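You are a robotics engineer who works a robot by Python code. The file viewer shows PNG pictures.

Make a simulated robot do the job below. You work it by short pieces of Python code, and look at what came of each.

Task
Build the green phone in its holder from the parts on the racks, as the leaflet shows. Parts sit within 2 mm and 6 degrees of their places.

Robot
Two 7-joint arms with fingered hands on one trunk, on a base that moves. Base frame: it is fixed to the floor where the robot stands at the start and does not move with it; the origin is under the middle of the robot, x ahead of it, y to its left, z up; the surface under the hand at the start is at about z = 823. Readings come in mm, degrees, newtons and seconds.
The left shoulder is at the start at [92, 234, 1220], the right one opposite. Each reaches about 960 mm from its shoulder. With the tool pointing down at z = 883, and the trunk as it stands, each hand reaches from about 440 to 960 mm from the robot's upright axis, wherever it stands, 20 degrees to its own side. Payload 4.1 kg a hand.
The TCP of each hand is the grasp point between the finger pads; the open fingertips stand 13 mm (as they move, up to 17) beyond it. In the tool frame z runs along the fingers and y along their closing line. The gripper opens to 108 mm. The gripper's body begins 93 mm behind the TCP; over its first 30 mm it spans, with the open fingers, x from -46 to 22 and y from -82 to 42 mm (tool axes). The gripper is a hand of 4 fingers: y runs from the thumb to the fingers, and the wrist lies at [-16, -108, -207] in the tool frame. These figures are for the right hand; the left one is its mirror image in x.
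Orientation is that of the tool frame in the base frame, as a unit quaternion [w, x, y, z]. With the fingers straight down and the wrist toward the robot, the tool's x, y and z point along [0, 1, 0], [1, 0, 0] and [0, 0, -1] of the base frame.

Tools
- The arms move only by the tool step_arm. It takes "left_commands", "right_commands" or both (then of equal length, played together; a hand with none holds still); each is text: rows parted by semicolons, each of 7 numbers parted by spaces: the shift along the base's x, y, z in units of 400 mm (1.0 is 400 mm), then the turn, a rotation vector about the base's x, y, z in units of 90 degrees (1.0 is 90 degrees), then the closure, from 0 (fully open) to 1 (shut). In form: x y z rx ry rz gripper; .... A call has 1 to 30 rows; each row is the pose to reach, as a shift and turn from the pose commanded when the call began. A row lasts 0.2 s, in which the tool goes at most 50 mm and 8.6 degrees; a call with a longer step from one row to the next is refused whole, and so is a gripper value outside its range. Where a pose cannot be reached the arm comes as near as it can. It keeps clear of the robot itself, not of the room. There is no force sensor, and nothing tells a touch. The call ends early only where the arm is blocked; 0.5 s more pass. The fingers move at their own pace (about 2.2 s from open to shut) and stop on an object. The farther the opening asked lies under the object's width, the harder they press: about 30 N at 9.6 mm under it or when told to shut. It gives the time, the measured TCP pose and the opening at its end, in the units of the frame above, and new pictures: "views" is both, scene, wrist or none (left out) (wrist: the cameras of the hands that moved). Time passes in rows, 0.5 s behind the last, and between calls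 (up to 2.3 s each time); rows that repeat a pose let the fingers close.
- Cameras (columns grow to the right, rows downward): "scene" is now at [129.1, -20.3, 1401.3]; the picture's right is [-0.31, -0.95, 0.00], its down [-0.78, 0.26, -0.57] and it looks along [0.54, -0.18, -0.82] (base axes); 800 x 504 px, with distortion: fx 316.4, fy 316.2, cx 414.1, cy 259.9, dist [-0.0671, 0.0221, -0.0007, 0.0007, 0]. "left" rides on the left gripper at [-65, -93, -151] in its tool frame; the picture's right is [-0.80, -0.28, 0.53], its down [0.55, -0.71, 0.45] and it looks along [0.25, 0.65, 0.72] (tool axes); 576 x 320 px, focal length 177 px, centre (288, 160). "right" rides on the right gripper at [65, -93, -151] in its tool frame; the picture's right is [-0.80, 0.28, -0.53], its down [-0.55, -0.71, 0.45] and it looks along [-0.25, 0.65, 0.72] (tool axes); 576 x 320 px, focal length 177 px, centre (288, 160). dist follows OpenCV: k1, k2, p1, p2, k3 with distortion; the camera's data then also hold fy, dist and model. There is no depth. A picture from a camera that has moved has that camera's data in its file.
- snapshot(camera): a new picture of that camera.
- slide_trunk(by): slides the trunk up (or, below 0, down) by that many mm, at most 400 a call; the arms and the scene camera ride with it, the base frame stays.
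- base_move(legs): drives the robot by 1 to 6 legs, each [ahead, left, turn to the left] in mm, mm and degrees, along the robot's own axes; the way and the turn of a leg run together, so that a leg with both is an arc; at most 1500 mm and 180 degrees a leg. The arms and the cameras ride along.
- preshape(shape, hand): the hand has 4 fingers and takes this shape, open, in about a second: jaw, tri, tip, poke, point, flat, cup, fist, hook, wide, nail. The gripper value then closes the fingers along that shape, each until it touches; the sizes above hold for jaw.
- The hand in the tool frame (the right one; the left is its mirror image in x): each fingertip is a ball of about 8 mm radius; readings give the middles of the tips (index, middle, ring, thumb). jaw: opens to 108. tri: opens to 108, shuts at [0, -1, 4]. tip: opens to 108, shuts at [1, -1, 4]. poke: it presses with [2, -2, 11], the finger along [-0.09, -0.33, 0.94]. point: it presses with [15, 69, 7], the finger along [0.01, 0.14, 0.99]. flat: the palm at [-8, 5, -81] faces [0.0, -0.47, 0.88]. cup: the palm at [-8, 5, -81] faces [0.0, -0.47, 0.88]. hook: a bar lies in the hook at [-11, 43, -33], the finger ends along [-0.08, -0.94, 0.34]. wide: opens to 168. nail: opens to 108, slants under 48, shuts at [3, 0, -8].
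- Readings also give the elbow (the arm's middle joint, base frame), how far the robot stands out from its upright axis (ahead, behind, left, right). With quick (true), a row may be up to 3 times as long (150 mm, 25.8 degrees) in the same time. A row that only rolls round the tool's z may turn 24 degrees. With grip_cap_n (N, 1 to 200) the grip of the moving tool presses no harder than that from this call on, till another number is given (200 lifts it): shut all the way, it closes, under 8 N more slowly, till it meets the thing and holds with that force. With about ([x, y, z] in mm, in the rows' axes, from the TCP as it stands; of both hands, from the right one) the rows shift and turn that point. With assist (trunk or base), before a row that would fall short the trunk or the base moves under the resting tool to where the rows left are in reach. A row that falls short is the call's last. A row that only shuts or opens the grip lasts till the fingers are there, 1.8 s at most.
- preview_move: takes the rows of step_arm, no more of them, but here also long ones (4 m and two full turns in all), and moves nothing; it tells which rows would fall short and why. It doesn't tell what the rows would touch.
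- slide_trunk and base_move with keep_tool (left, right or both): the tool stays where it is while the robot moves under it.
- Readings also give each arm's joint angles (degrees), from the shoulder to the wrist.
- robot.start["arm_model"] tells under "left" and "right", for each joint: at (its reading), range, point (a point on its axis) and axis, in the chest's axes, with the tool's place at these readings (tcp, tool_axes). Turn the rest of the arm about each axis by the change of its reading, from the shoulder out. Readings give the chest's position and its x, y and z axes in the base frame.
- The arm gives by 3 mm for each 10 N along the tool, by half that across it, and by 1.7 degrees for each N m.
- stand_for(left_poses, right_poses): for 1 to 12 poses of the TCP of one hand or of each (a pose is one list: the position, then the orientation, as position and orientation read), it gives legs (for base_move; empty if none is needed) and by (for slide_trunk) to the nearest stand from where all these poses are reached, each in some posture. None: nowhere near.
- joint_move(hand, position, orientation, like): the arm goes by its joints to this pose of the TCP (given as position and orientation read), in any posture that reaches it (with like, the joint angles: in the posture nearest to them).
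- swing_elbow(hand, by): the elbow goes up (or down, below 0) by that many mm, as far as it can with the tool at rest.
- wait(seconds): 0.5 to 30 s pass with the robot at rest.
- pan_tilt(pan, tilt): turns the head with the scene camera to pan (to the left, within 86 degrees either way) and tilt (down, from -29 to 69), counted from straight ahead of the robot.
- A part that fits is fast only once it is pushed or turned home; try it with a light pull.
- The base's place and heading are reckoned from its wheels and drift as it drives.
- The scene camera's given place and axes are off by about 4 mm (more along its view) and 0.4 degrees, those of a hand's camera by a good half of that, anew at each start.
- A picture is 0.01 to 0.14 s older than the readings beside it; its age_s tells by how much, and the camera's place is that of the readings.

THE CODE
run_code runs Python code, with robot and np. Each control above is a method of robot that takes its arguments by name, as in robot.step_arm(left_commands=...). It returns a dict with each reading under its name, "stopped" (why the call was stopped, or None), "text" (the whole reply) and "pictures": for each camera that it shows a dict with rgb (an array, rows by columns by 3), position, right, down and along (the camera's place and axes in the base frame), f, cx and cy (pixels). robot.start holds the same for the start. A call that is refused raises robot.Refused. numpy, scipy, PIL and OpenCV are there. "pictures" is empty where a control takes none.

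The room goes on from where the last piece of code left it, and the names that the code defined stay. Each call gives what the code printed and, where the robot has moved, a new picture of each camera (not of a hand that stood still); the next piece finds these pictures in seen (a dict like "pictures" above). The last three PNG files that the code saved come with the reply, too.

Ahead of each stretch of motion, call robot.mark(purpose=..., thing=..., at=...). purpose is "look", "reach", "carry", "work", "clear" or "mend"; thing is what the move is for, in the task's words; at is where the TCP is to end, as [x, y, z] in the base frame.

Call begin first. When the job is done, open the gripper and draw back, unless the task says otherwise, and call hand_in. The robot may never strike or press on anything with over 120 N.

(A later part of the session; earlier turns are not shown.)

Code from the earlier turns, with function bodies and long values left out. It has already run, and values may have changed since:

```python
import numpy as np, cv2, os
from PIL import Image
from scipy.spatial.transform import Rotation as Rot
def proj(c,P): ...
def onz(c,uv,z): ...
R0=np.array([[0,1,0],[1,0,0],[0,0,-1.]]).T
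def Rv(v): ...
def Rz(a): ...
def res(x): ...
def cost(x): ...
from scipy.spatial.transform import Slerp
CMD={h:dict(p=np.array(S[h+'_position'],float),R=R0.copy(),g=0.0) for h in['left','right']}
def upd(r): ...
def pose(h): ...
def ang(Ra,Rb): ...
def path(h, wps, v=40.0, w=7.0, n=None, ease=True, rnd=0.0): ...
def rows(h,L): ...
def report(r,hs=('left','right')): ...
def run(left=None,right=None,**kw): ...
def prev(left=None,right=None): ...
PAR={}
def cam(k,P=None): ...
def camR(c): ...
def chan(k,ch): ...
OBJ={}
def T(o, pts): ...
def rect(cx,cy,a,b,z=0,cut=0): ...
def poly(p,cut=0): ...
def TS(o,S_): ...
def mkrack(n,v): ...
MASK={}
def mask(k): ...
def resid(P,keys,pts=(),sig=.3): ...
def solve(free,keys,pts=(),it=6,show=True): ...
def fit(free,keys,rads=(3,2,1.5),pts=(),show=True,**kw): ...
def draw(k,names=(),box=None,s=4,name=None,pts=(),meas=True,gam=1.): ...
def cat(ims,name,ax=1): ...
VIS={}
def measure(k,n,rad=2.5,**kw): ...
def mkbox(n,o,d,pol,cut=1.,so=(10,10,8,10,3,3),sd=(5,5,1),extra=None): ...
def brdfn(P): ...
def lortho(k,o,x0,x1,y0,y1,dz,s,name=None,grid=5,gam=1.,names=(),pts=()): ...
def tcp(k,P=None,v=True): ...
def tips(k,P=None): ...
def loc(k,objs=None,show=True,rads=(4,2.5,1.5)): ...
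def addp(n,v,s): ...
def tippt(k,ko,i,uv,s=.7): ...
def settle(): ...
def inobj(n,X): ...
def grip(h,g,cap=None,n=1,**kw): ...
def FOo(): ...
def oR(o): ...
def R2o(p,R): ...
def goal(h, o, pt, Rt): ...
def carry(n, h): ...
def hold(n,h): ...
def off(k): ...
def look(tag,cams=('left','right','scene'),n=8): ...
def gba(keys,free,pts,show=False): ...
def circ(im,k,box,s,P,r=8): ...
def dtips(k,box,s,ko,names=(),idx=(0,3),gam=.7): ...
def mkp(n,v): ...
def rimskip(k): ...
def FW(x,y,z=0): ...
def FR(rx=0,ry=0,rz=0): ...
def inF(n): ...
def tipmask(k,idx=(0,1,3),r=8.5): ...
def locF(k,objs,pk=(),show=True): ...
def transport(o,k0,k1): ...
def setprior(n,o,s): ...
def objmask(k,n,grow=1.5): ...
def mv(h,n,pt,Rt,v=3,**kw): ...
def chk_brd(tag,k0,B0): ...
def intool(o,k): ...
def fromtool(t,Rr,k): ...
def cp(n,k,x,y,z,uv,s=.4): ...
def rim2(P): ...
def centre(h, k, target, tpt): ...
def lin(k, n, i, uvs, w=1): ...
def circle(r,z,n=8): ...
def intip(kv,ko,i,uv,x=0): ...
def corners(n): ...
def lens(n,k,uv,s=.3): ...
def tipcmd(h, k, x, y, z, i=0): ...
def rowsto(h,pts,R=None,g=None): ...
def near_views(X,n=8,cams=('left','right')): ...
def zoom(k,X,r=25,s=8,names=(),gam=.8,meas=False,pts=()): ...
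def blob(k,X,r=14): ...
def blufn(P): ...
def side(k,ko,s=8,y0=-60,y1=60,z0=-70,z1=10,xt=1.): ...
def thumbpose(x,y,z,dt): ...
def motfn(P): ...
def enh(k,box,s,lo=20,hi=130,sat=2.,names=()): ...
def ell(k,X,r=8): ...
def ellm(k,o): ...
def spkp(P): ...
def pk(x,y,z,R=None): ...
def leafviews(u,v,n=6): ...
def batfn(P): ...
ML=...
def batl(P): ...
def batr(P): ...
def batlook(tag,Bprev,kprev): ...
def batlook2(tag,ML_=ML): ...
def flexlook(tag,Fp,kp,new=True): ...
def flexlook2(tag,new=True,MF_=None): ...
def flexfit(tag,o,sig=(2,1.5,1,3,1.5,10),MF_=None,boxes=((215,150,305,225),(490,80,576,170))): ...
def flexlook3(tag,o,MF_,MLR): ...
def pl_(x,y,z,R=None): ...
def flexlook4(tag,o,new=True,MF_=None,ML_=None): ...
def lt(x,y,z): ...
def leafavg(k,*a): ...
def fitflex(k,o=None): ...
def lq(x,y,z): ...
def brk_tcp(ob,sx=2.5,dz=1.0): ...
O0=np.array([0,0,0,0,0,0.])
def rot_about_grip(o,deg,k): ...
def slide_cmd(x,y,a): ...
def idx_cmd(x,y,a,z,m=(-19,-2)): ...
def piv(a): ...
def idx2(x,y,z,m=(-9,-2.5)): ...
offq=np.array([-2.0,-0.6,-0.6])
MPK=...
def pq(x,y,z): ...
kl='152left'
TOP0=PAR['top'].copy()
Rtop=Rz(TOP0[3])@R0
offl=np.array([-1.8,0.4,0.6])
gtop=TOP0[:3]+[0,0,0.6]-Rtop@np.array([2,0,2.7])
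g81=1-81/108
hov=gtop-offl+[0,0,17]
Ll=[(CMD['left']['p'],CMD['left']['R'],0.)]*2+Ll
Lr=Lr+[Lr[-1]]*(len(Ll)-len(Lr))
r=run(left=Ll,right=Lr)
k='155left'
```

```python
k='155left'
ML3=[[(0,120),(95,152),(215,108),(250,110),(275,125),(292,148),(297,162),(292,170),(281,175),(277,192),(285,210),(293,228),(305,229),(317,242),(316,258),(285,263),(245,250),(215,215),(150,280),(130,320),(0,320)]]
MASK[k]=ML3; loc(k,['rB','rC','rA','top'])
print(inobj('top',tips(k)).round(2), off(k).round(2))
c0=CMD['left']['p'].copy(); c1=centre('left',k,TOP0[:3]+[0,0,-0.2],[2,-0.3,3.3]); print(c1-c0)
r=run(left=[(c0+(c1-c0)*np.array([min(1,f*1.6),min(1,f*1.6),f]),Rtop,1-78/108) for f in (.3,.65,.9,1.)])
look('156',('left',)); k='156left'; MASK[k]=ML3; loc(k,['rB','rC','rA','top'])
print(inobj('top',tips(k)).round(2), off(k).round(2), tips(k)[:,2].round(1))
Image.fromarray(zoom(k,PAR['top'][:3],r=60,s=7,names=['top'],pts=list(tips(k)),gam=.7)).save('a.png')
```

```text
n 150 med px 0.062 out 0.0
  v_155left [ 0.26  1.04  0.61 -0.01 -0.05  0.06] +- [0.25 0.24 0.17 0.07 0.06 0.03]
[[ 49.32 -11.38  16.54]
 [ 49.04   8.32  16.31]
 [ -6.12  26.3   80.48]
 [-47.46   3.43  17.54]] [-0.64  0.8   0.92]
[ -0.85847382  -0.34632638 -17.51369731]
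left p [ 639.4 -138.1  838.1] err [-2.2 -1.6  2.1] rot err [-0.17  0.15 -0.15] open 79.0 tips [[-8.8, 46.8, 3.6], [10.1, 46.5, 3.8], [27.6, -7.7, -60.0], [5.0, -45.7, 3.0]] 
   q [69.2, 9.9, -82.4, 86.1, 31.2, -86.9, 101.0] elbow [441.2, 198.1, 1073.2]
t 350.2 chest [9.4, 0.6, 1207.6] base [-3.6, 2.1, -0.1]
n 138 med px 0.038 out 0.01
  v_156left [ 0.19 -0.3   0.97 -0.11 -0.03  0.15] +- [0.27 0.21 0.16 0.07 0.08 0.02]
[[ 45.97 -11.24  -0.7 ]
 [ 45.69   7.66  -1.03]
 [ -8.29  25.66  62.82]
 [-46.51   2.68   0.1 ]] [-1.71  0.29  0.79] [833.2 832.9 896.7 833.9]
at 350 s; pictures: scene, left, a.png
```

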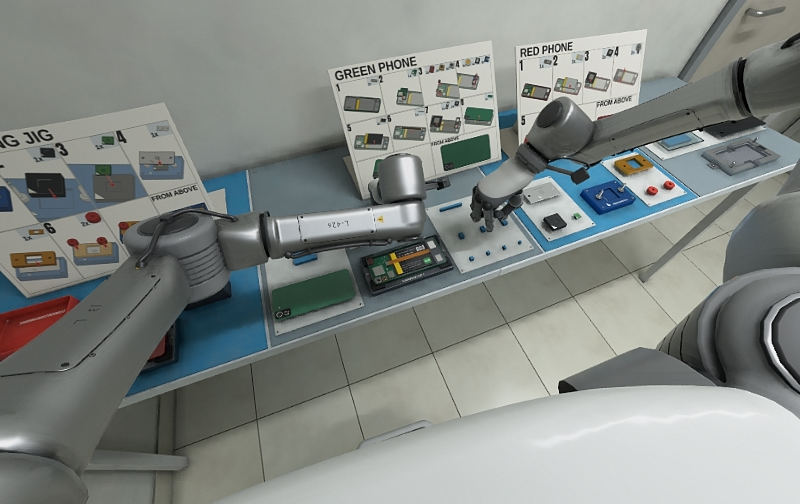

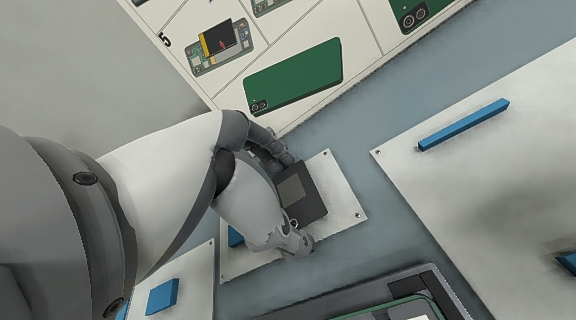

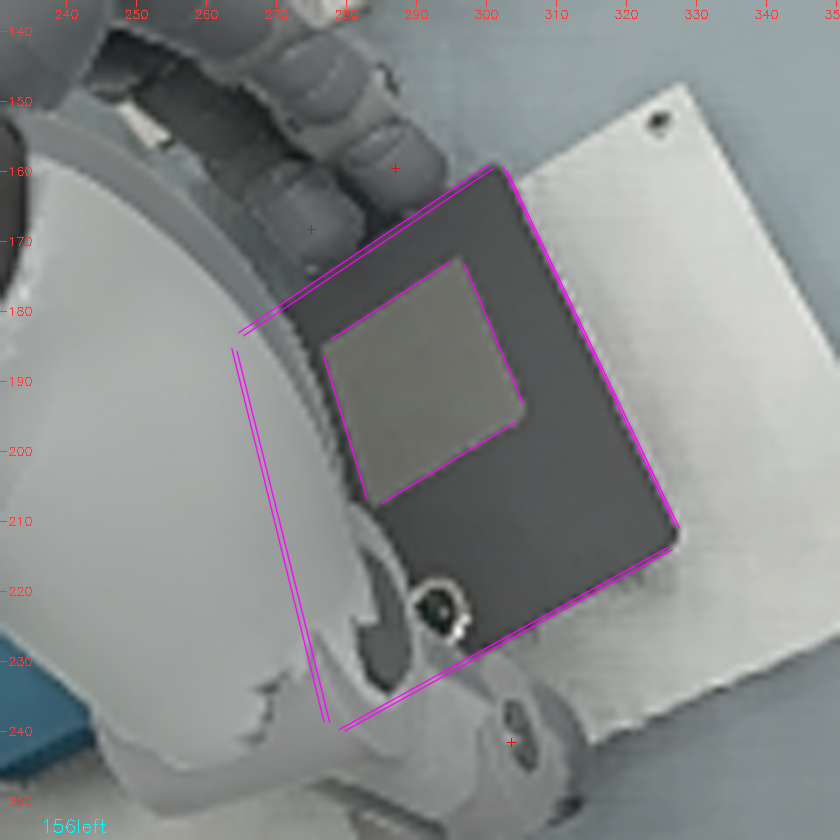

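```python
r=grip('left',1.,cap=6)
look('157',('left',)); k='157left'
ML4=[[(0,120),(95,152),(215,108),(250,110),(275,125),(292,148),(299,166),(292,174),(281,179),(277,192),(285,208),(293,222),(305,222),(315,236),(314,252),(285,258),(245,250),(215,215),(150,280),(130,320),(0,320)]]
MASK[k]=ML4; loc(k,['rB','rC','rA'])
setprior('top',TOP0,[2,2,.7,3,1.5,1.5]); fit(['top'],[(k,'top')],rads=(2.5,1.5,1.2)); print((PAR['top']-TOP0).round(2))
print(inobj('top',tips(k)).round(2), off(k).round(2))
Image.fromarray(zoom(k,PAR['top'][:3],r=60,s=7,names=['top'],pts=list(tips(k)),gam=.7,meas=True)).save('a.png')
```

```text
left p [ 639.6 -137.9  838.4] err [-2.  -1.4  2.4] rot err [-0.17  0.15 -0.15] open 66.2 tips [[-9.3, 38.5, 4.2], [10.1, 39.5, 4.4], [27.6, -8.0, -61.1], [4.9, -43.1, 3.0]] 
   q [69.2, 9.9, -82.4, 86.1, 31.2, -87.0, 101.0] elbow [442.3, 198.5, 1070.8]
t 351.3 chest [9.4, 0.6, 1207.7] base [-3.6, 2.1, -0.1]
n 118 med px 0.042 out 0.0
  v_157left [ 0.01 -0.4   1.05 -0.09 -0.08  0.15] +- [0.29 0.22 0.17 0.07 0.08 0.03]
n 17 med px 0.104 out 0.0
  top [ 639.75 -132.23  833.77    5.16   -0.84   -0.52] +- [0.39 0.28 0.64 0.34 1.37 0.74]
[-0.69  1.56 -0.09 -1.48 -0.95 -0.39]
[[ 38.7  -12.17  -1.4 ]
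 [ 39.23   7.25  -1.43]
 [ -8.04  22.99  64.68]
 [-43.21   0.03   0.71]] [-1.52  0.51  1.03]
at 351 s; pictures: scene, left, a.png
```

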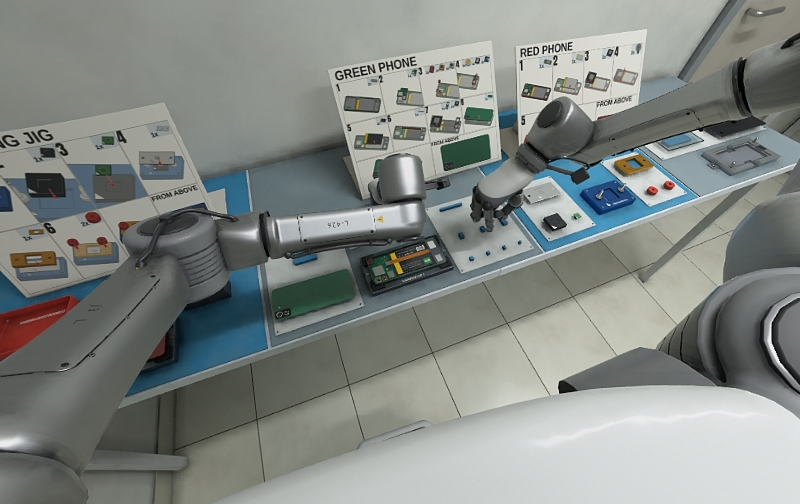

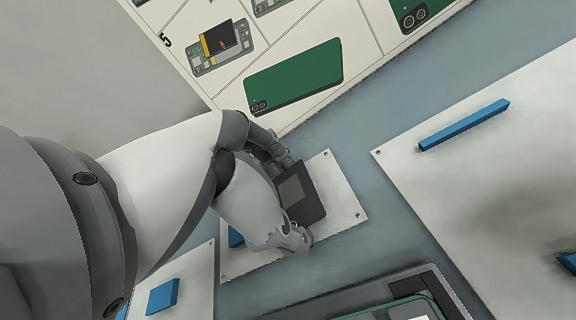

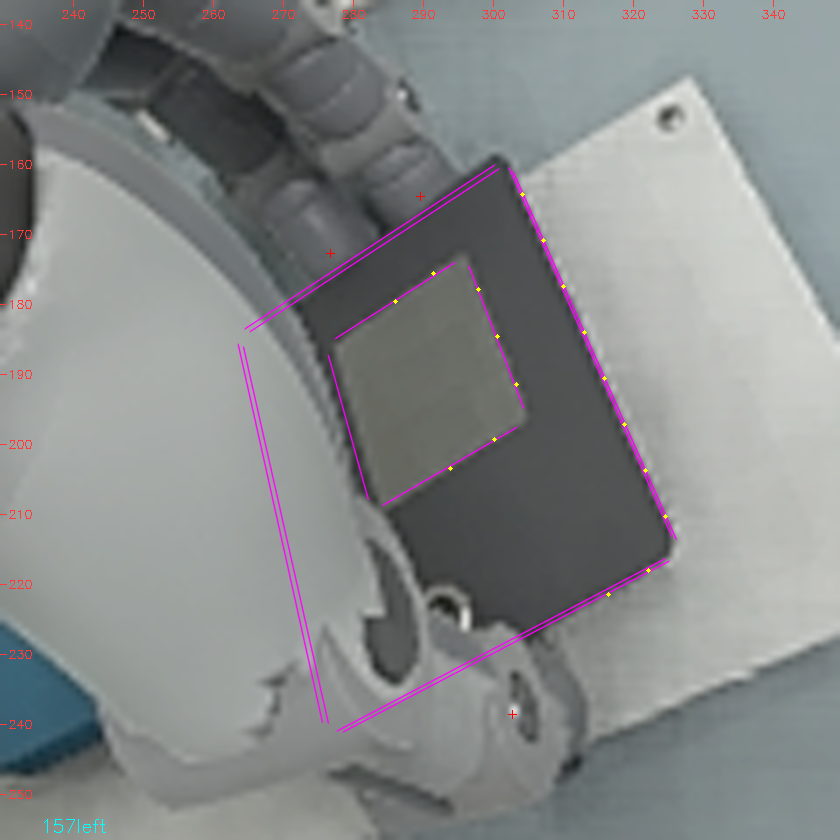

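```python
TOP1=PAR['top'].copy(); c0=CMD['left']['p'].copy()
robot.mark(purpose='carry',thing='top cover',at=FW(0,48,19).tolist())
r=run(left=rowsto('left',[c0+[0,0,.9],c0+[0,0,3],c0+[0,0,7]]))
look('158',('left',)); k='158left'; MASK[k]=ML4; loc(k,['rB','rC','rA'])
o=transport(TOP1,'157left',k)
setprior('top',o,[2,2,1,3,1.5,1.5]); fit(['top'],[(k,'top')],rads=(2.5,1.5,1.2)); print((PAR['top']-o).round(2))
print(inobj('top',tips(k)).round(2), off(k).round(2))
Image.fromarray(zoom(k,PAR['top'][:3],r=60,s=7,names=['top'],pts=list(tips(k)),gam=.7,meas=True)).save('a.png')
```

```text
left p [ 639.  -135.8  844. ] err [-2.6  0.7  1. ] rot err [-0.17  0.15 -0.15] open 53.8 tips [[-9.4, 34.3, 3.5], [9.6, 30.9, 4.4], [27.1, -5.6, -70.2], [3.7, -37.1, 3.0]] 
   q [69.5, 10.1, -81.9, 86.7, 31.6, -87.6, 100.8] elbow [445.0, 200.1, 1075.6]
t 352.4 chest [9.4, 0.7, 1207.6] base [-3.6, 2.1, -0.1]
n 118 med px 0.05 out 0.0
  v_158left [ 0.07  0.35  0.1  -0.09 -0.08  0.03] +- [0.3  0.23 0.17 0.07 0.08 0.03]
n 11 med px 0.22 out 0.0
  top [ 640.11 -131.36  840.92    8.46   -0.78   -0.66] +- [0.54 0.35 0.94 0.51 1.48 1.45]
[ 0.75  0.75  0.64  3.31  0.11 -0.23]
[[ 32.87 -14.97  -1.43]
 [ 30.1    4.14  -2.15]
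 [ -4.74  22.3   73.09]
 [-38.03   0.5    0.19]] [-1.91  0.64  0.55]
at 352 s; pictures: scene, left, a.png
```

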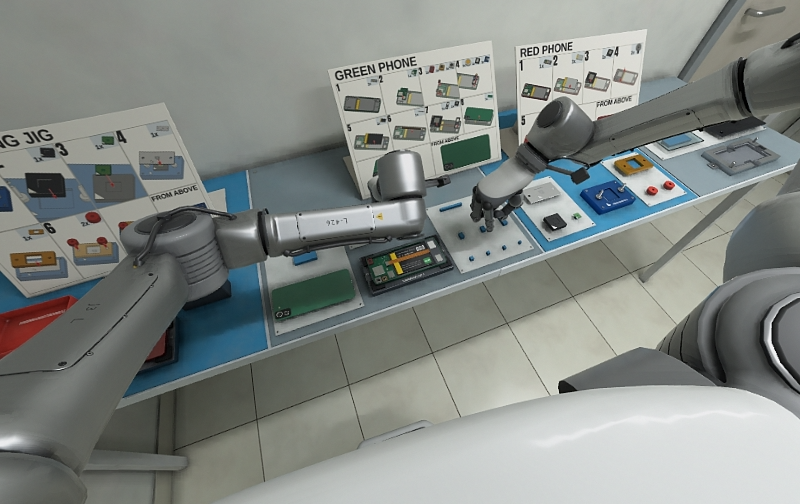

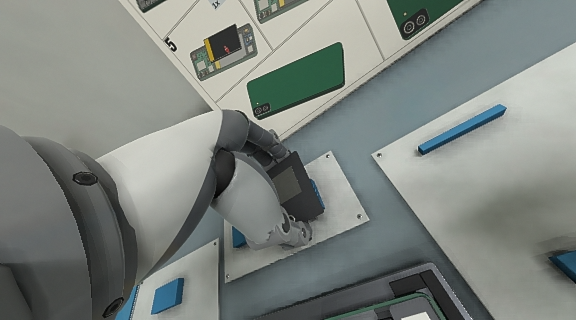

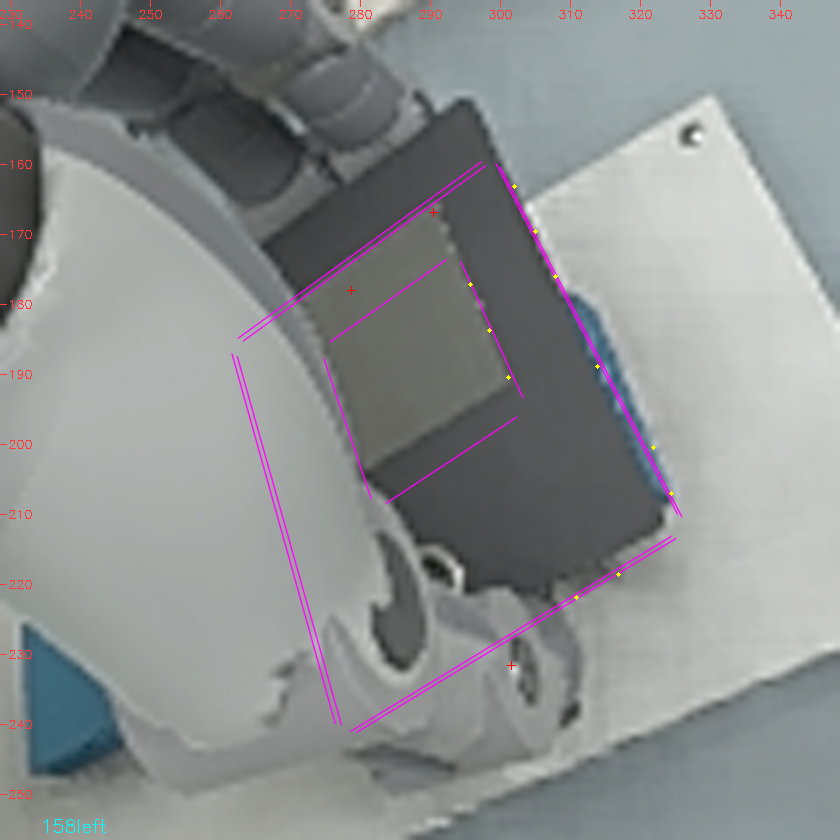

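```python
look('158',('right','scene'))
ML5=[[(0,120),(95,152),(215,108),(250,110),(275,125),(290,148),(280,158),(264,168),(277,192),(285,208),(293,220),(305,220),(314,230),(313,248),(285,254),(245,250),(215,215),(150,280),(130,320),(0,320)]]
MASK[k]=ML5
best=None
for pit in (-8,-12,-16):
    o1=o.copy(); e0=T(o,np.array([[-34.4,0,0]]))[0]+[3,0,0]; o1[5]=pit; o1[3]=7.; o1[:3]=e0+oR(o1)@np.array([34.4,0,0])
    setprior('top',o1,[4,3,3,4,5,5]); print(pit); fit(['top'],[(k,'top')],rads=(4,2.5,1.5,1.2))
print(inobj('top',tips(k)).round(2), T(PAR['top'],np.array([[34.4,0,0],[-34.4,0,0]])).round(1), tips(k).round(1))
cam('158right')
cat([zoom(k,PAR['top'][:3],r=60,s=7,names=['top'],pts=list(tips(k)),gam=.7,meas=True),zoom('158right',PAR['top'][:3],r=40,s=10,names=['top'],gam=.7)],'a.png');
```

```text
-8
n 22 med px 0.158 out 0.05
  top [ 641.73 -133.95  849.74    5.68   -2.27  -11.18] +- [0.79 0.48 1.42 0.51 1.46 1.38]
-12
n 22 med px 0.166 out 0.05
  top [ 641.55 -134.05  850.06    5.77   -2.19  -10.92] +- [0.79 0.48 1.41 0.51 1.45 1.37]
-16
n 22 med px 0.167 out 0.05
  top [ 641.35 -134.16  850.4     5.86   -2.12  -10.65] +- [0.79 0.48 1.41 0.5  1.44 1.35]
[[ 30.08 -10.07 -16.56]
 [ 26.39   8.9  -16.18]
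 [  4.33  23.55  64.46]
 [-40.09   1.91  -2.3 ]] [[ 675.  -130.6  856.8]
 [ 607.7 -137.7  844. ]] [[ 674.8 -141.3  840.1]
 [ 669.3 -122.9  839.1]
 [ 631.2 -109.1  913.6]
 [ 602.4 -136.5  840.7]]
at 352 s; pictures: a.png
```

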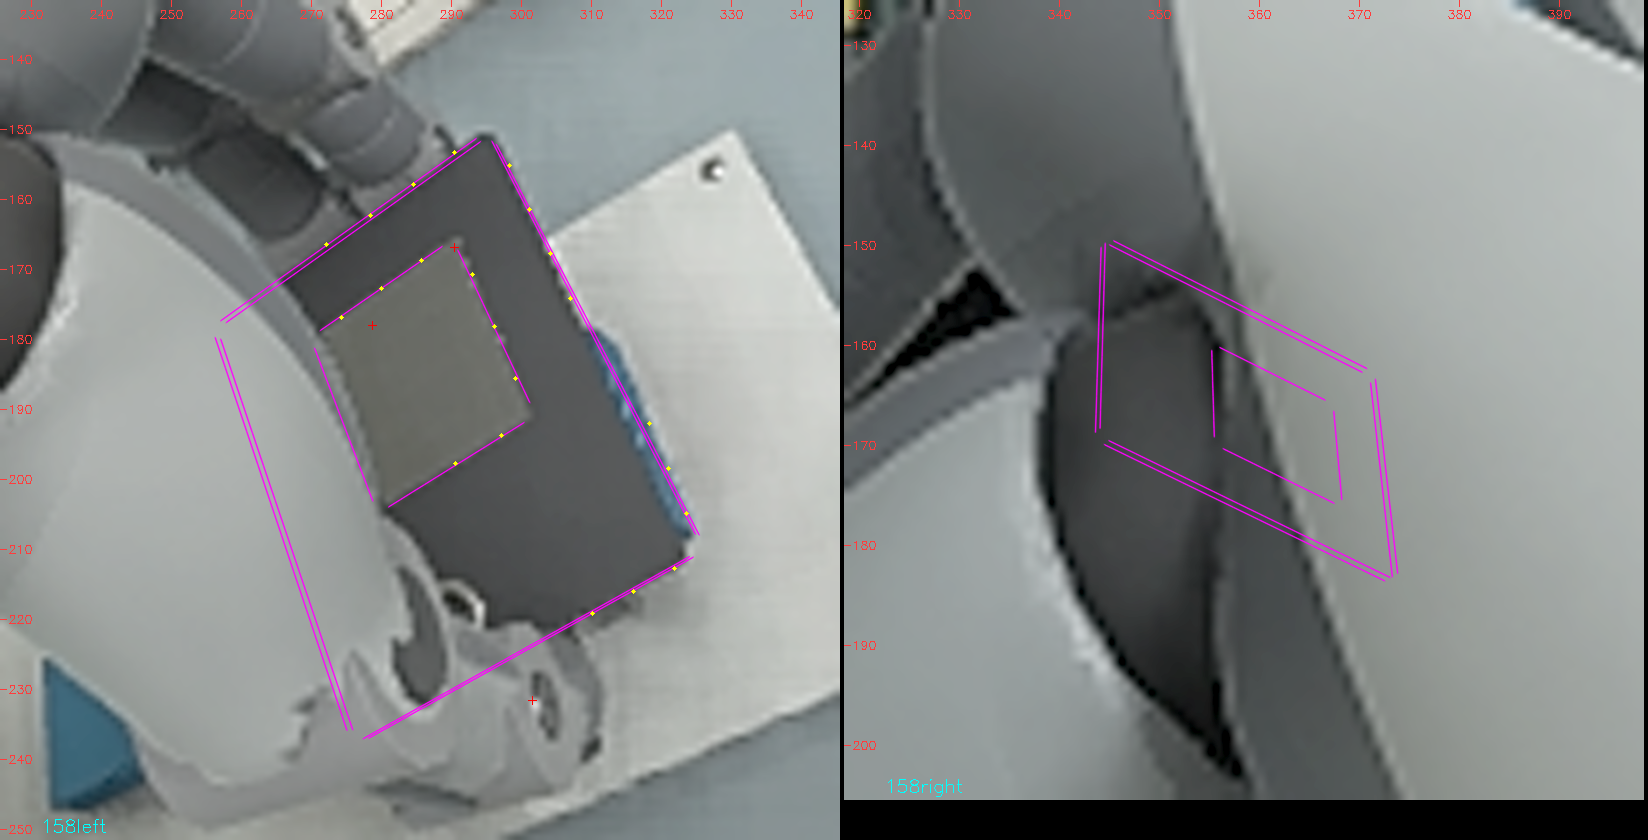

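```python
TOP2=PAR['top'].copy()
p,R=tcp(k); dR=Rz(PAR['frm'][3]-TOP2[3])
en=T(TOP2,np.array([[-34.4,0,0]]))[0]
tgt=FW(-35.3,49.3,0); newp=tgt+dR@(p-en); newp[2]=PAR['frm'][2]+21+3.5
c0=CMD['left']['p'].copy(); pc=c0+(newp-p); Rc=dR@Rtop; print(pc-c0)
L=path('left',[(c0+[-4,2,20],None,None,10),(c0+(pc-c0)*[.25,.25,0]+[0,0,26],None,None),(c0+(pc-c0)*[.9,.9,0]+[0,0,25],Rc,None),(pc,Rc,None,12)],v=26,rnd=.8)
print(len(L)); r=run(left=L)
look('159'); k='159left'; MASK[k]=ML5
PAR['top']=transport(TOP2,'158left',k)
draw(k,['top','rim2'],(200,100,420,320),4,name='a.png',meas=False,gam=.7,pts=list(tips(k)));
draw('159right',['top','rim2'],(260,50,360,150),8,name='b.png',meas=False,gam=.7);
```

```text
[-141.33662811   54.82324632   18.65753547]
11
left p [497.4 -81.6 863. ] err [-2.9  0.1  1.3] rot err [-0.24 -0.09  0.33] open 0.0 tips [[-10.0, 3.3, 3.7], [9.0, 2.0, 4.4], [26.9, -6.8, -64.4], [-0.2, -4.9, 2.7]] 
   q [63.3, 18.1, -85.1, 119.1, 26.7, -106.4, 112.1] elbow [433.9, 260.2, 1047.7]
t 355.1 chest [9.0, 0.9, 1207.2] base [-3.6, 2.1, -0.1]
at 355 s; pictures: scene, left, a.png, b.png
```

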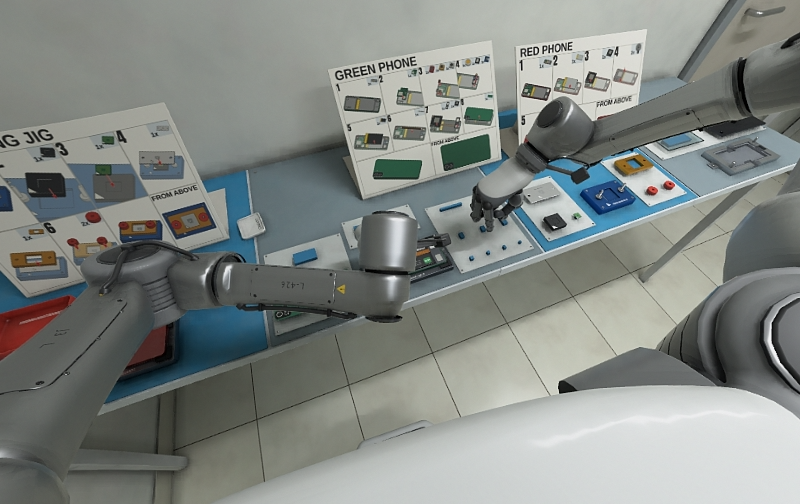

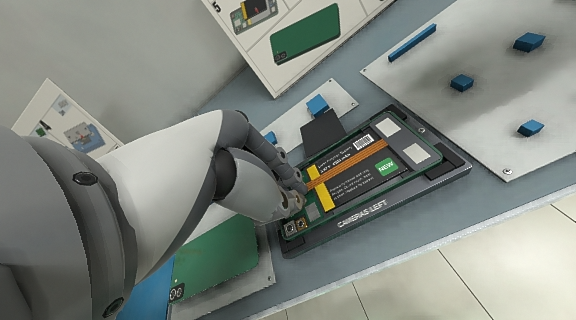

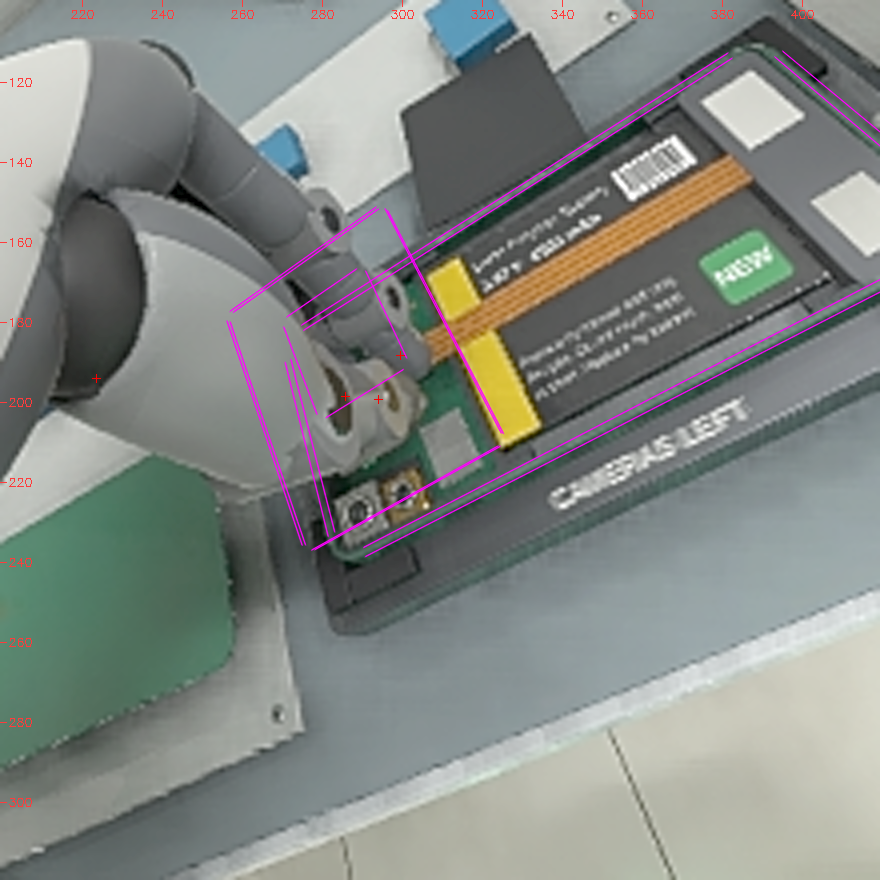

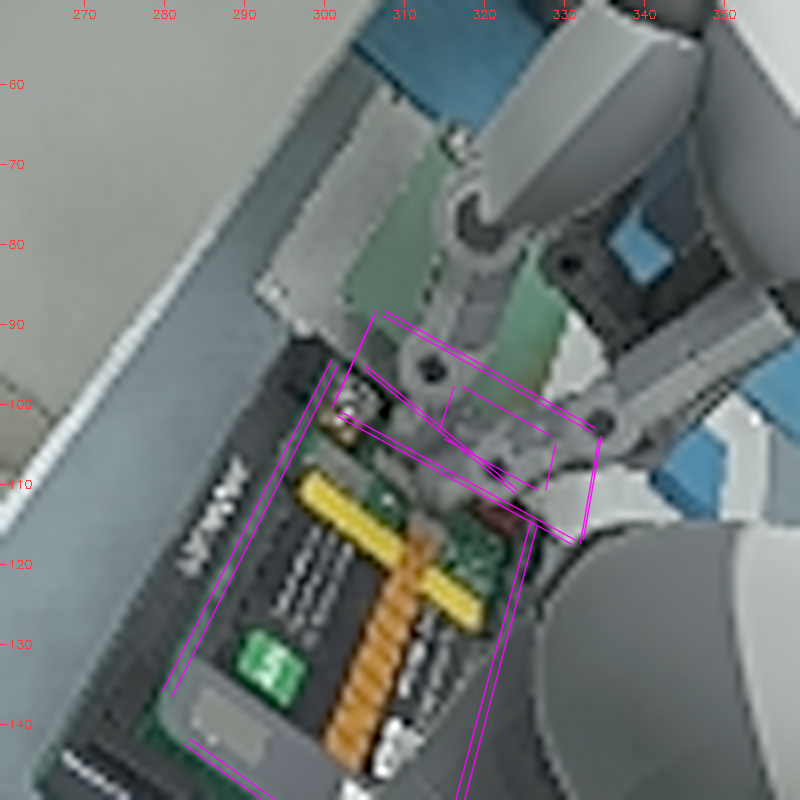

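```python
k='159left'
MLS=[[(0,120),(95,152),(215,108),(240,108),(250,122),(275,145),(287,150),(300,170),(309,188),(307,204),(298,214),(284,221),(255,227),(212,204),(150,280),(130,320),(0,320)]]
MASK[k]=MLS
locF(k,['rim2','rC','batl','brkl'])
print(cam(k)['position'])
a=enh(k,(270,85,375,175),10,lo=30,hi=200,sat=1.3)
b=lortho(k,O0,520,690,-210,-50,825,5.3,grid=10,names=['rB','rim2'],gam=.8)
cat([a,b],'a.png')
draw('159scene',[],(340,190,460,290),8,name='b.png',meas=False,gam=.8);
```

```text
n 122 med px 0.102 out 0.0
  v_159left [ 0.35 -0.11 -0.3  -0.07 -0.12 -0.01] +- [0.26 0.17 0.19 0.05 0.07 0.03]
[ 411.07530561 -149.0631803  1011.52557514]
at 355 s; pictures: a.png, b.png
```

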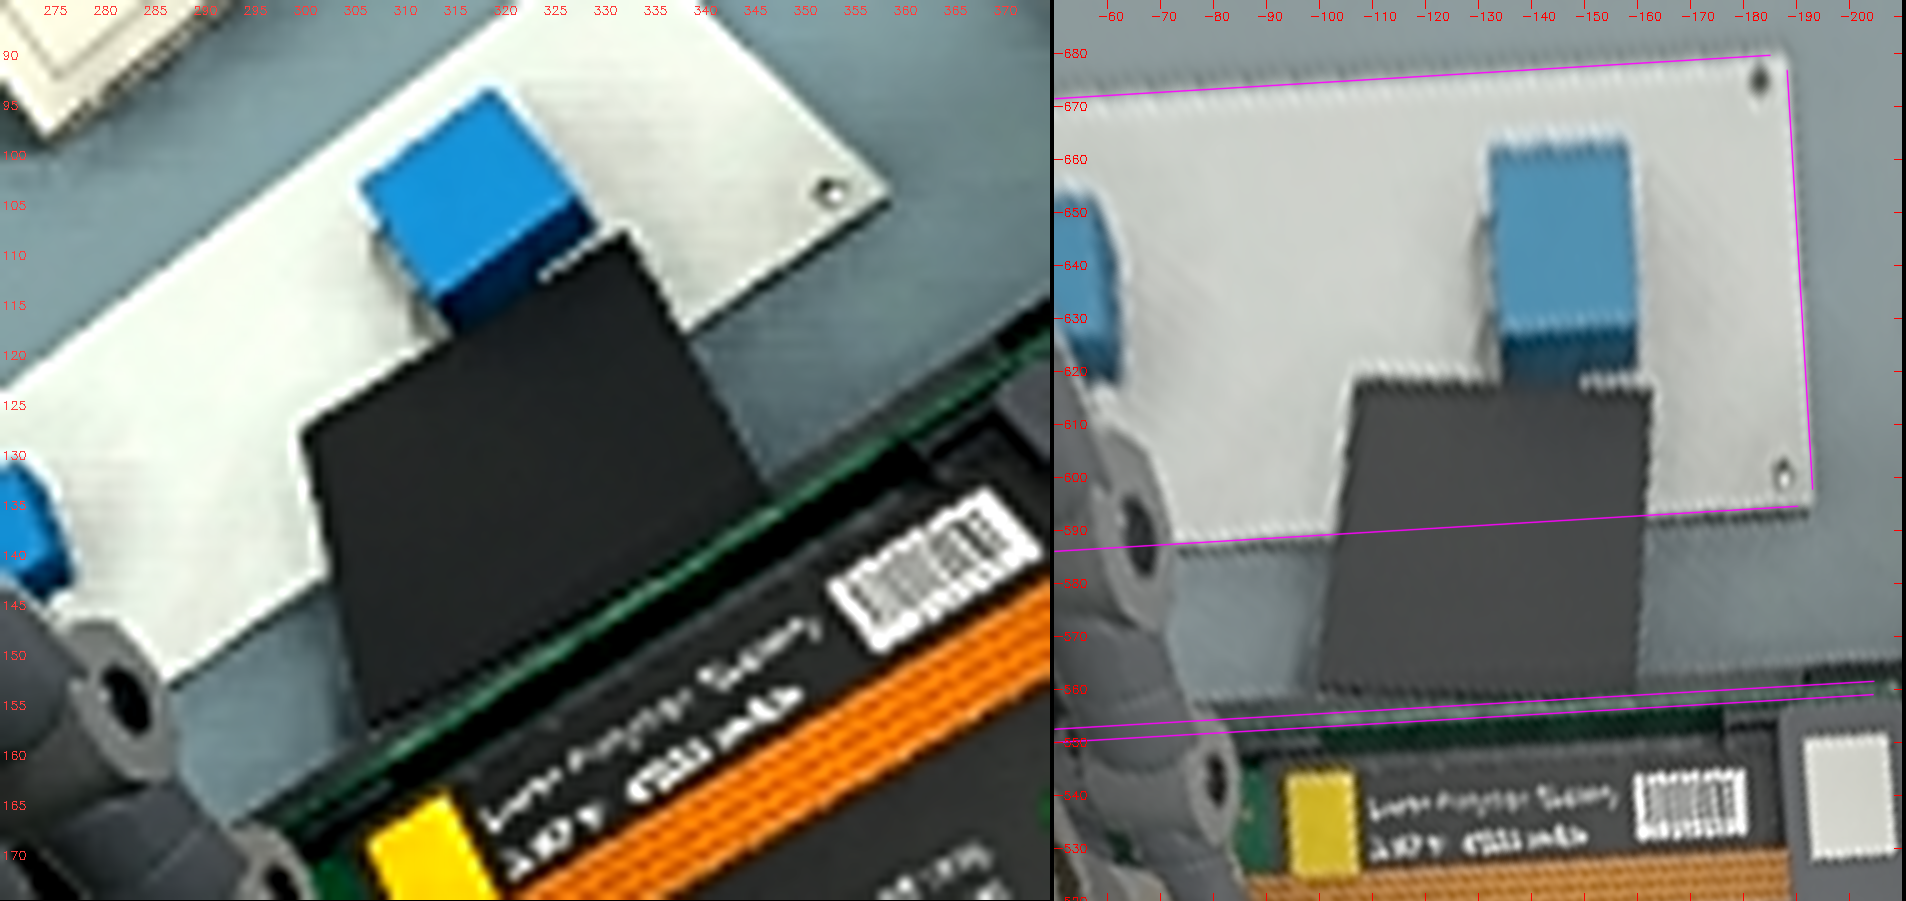

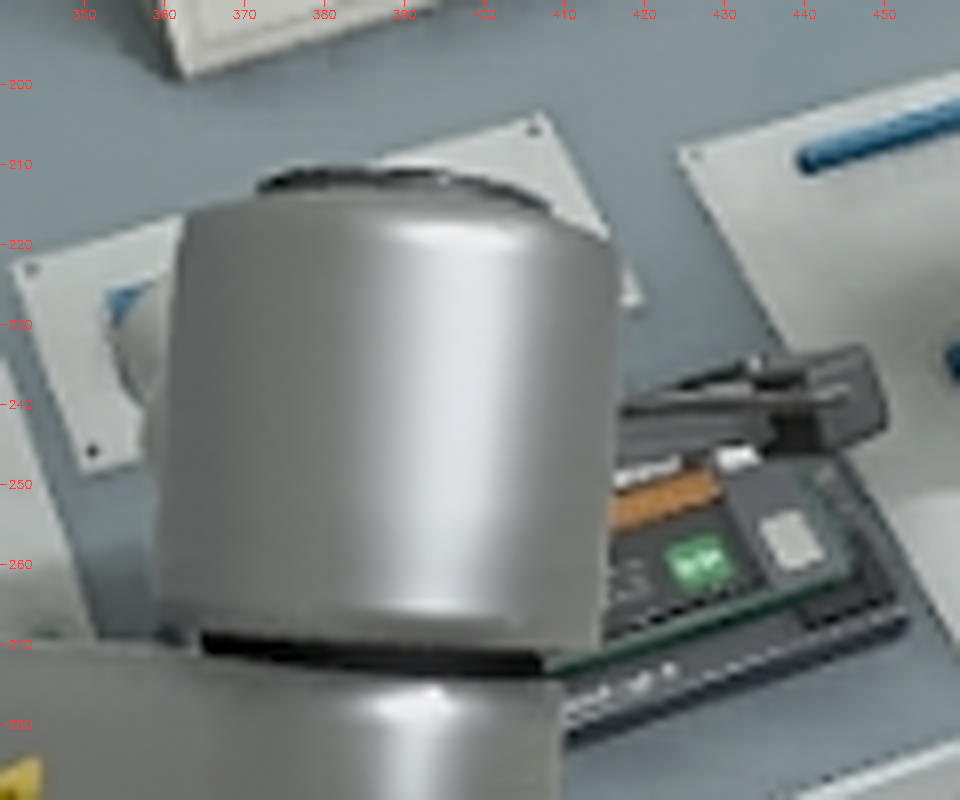

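```python
k='159left'; c=cam(k)
# plain rectangle for the upturned cover (z up = its underside)
addp('cov',[583,-131,832,-3,0,11],[6,6,5,6,4,6])
OBJ['cov']=(lambda P:TS(P['cov'],rect(0,0,68.88,57.2,0,2.)),[('L',-1)]*4); VIS['cov']=[0]*4
from scipy.optimize import least_squares
uv=np.array([[332.4,107.2],[346.8,134.6],[306.3,157.6],[299.3,127.6]])
mp=np.array([[34.44,-28.6,0],[-34.44,-28.6,0],[-34.44,28.6,0],[34.44,28.6,0]])
def res(o): 
    X=T(o,mp); return np.r_[(proj(c,X)-uv).ravel(),(X[[0,3],2]-825.8)*2]
s=least_squares(res,PAR['cov']); print(s.x.round(2),s.fun.round(2)); print(T(s.x,mp).round(1), inobj('frm',T(s.x,mp)).round(1))
setprior('cov',s.x,[2,2,1,3,2,2])
print('post',onz(c,np.array([[305.5,103],[318.6,93.4],[327.3,104],[313.2,114]]),832.5).round(1))
a=zoom(k,PAR['cov'][:3],r=40,s=11,names=['cov'],gam=.8)
ims=[lortho(kk,PAR['frm'],25,70,-90,-10,-1,8,grid=5,gam=.6) for kk in ['155left','123right']]
cat([a,cat(ims,None,0)],'a.png'); print(inobj('frm',cam('155left')['position']).round(0))
```

```text
[ 583.29 -132.87  831.68   -3.07   -0.27    9.87] [-0.21  0.17  0.92  0.27 -0.56 -0.46 -0.44 -0.1   0.23 -0.31]
[[ 615.7 -163.3  825.9]
 [ 547.9 -159.6  837.7]
 [ 550.9 -102.5  837.5]
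 [ 618.7 -106.1  825.6]] [[109.  -41.  -11.8]
 [ 41.5 -33.4  -0. ]
 [ 47.9  23.4  -0.3]
 [115.3  15.8 -12.1]]
post [[ 651.6 -133.   832.5]
 [ 652.8 -157.7  832.5]
 [ 620.2 -159.8  832.5]
 [ 618.8 -135.6  832.5]]
[[ 49. -82. 167.]]
at 355 s; pictures: a.png
```

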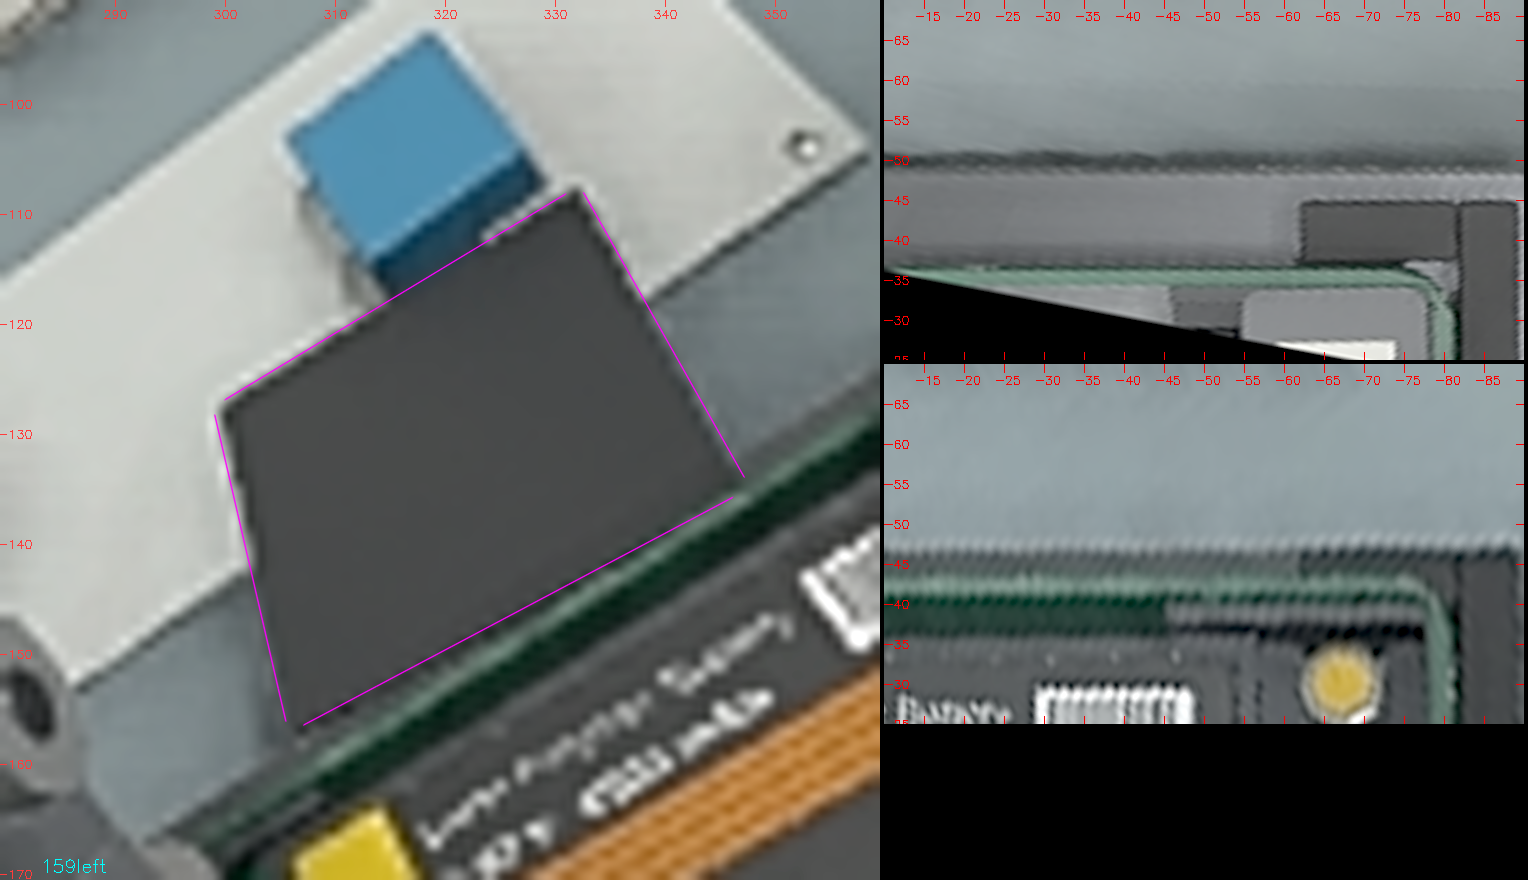

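```python
COV0=PAR['cov'].copy()
Rf0=Rv(Rz(2.5)@np.array([0,12,0]))@Rz(-87.5)@R0; print(Rf0.round(2))
ent=np.array([564.8,-131.9,831.5])   # middle between the tips when they stand on the mat
offl=np.array([-1.8,0.3,0.6])
TC=np.array([-0.5,-0.5,-1.])
cg=ent-Rf0@TC-offl
robot.mark(purpose='mend',thing='top cover (fell and turned over, stand it up)',at=(cg+offl).tolist())
c0=CMD['left']['p'].copy(); h1=cg+[3,0,48]
sl=Slerp([0,1],Rot.from_matrix([CMD['left']['R'],Rf0]))
L=path('left',[(c0+(h1-c0)*[.25,.25,.9],sl(.3).as_matrix(),None),(h1,Rf0,None)],v=25,w=8,rnd=1.)
pv=prev(left=L+[(cg,Rf0,1.)]); print(len(L))
if pv['text'].startswith('every'):
    r=run(left=L)
    r=robot.preshape(shape='nail',hand='left'); upd(r); CMD['left']['g']=0.
    g64=1-64/108; h2=cg+[0,0,18]
    r=run(left=[(h1+(h2-h1)*f,Rf0,g64) for f in (.08,.25,.47,.7,.88,.97,1.)],grip_cap_n=8)
    look('160'); k='160left'
    draw(k,['cov','rim2','rB'],s=2,name='a.png',meas=False,pts=list(tips(k)),gam=.8);
```

```text
[[ 0.98  0.04 -0.21]
 [ 0.04 -1.   -0.01]
 [-0.21  0.   -0.98]]
every row is in reach
left fingertips at the last pose, as now bent (base frame): [[554.0, -136.0, 829.0], [573.0, -135.0, 825.0], [604.0, -124.0, 888.0], [563.0, -127.0, 829.0]]
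14
left p [ 567.3 -131.7  879.7] err [-2.6  1.   1.9] rot err [-0.08  0.06  0.04] open 0.0 tips [[-10.2, 3.2, 4.3], [9.0, 2.0, 4.4], [27.5, -4.3, -71.1], [-1.6, -6.0, 3.0]] 
   q [78.9, 25.6, -81.1, 90.5, 100.9, -45.5, -12.5] elbow [467.3, 277.8, 1165.2]
t 358.5 chest [9.8, 1.2, 1205.8] base [-3.6, 2.1, -0.1]
left p [ 564.3 -133.4  849. ] err [-2.6 -0.7  1.2] rot err [-0.08  0.06  0.04] open 66.4 tips [[-1.7, 30.2, 1.1], [9.2, -4.2, -55.1], [26.8, -8.5, -63.1], [2.8, -29.8, -3.0]] 
   q [76.6, 24.1, -82.8, 88.6, 99.6, -43.6, -13.9] elbow [466.3, 272.5, 1147.5]
t 361.3 chest [10.5, 2.1, 1209.3] base [-3.6, 2.1, -0.1]
at 361 s; pictures: scene, left, a.png
```

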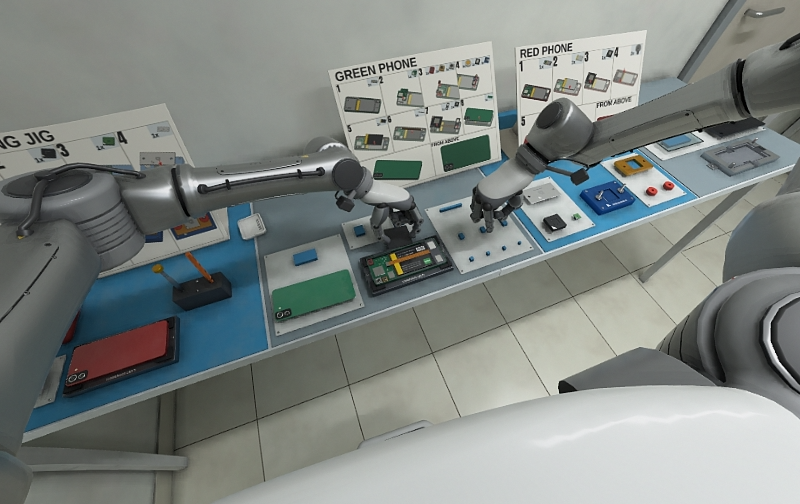

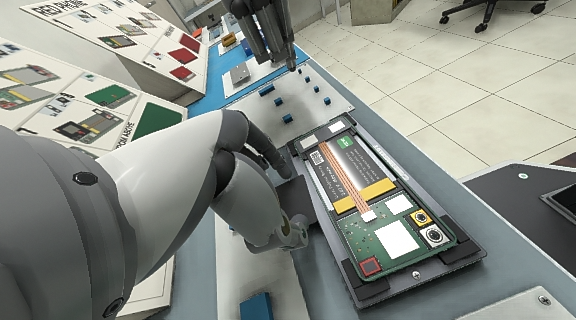

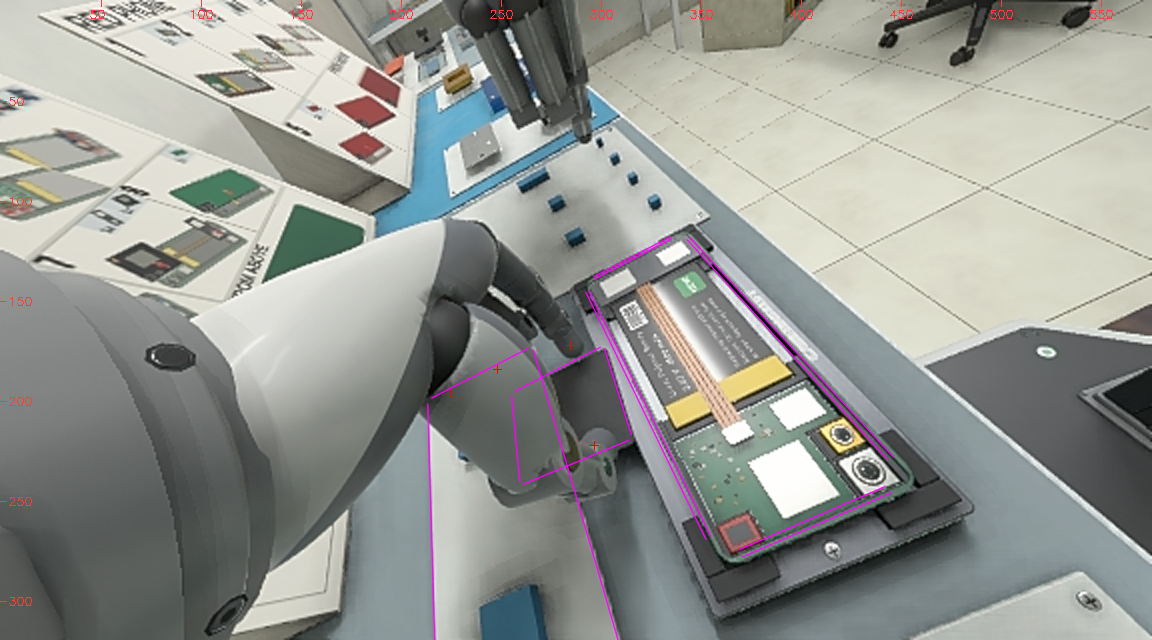

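```python
r=robot.snapshot(camera='left')
print(r['text'][:1800])
print(CMD)
import inspect
from PIL import Image
Image.fromarray(r['pictures']['left']['rgb']).resize((1728,960),Image.LANCZOS).save('/tmp/a.png')
```

```text
taken
{'left': {'p': array([ 566.9027042 , -132.68725999,  847.81789655]), 'R': array([[ 0.97721662,  0.04361939, -0.2077138 ],
       [ 0.0426662 , -0.99904822, -0.00906898],
       [-0.20791169,  0.        , -0.9781476 ]]), 'g': 0.40740740740740744}, 'right': {'p': array([ 505.59073721, -318.13325115,  887.6859996 ]), 'R': array([[-0.9982948 , -0.05837368,  0.        ],
       [-0.05837368,  0.9982948 , -0.        ],
       [-0.        , -0.        , -1.        ]]), 'g': 0.0}}
at 361 s; pictures: a.png
```

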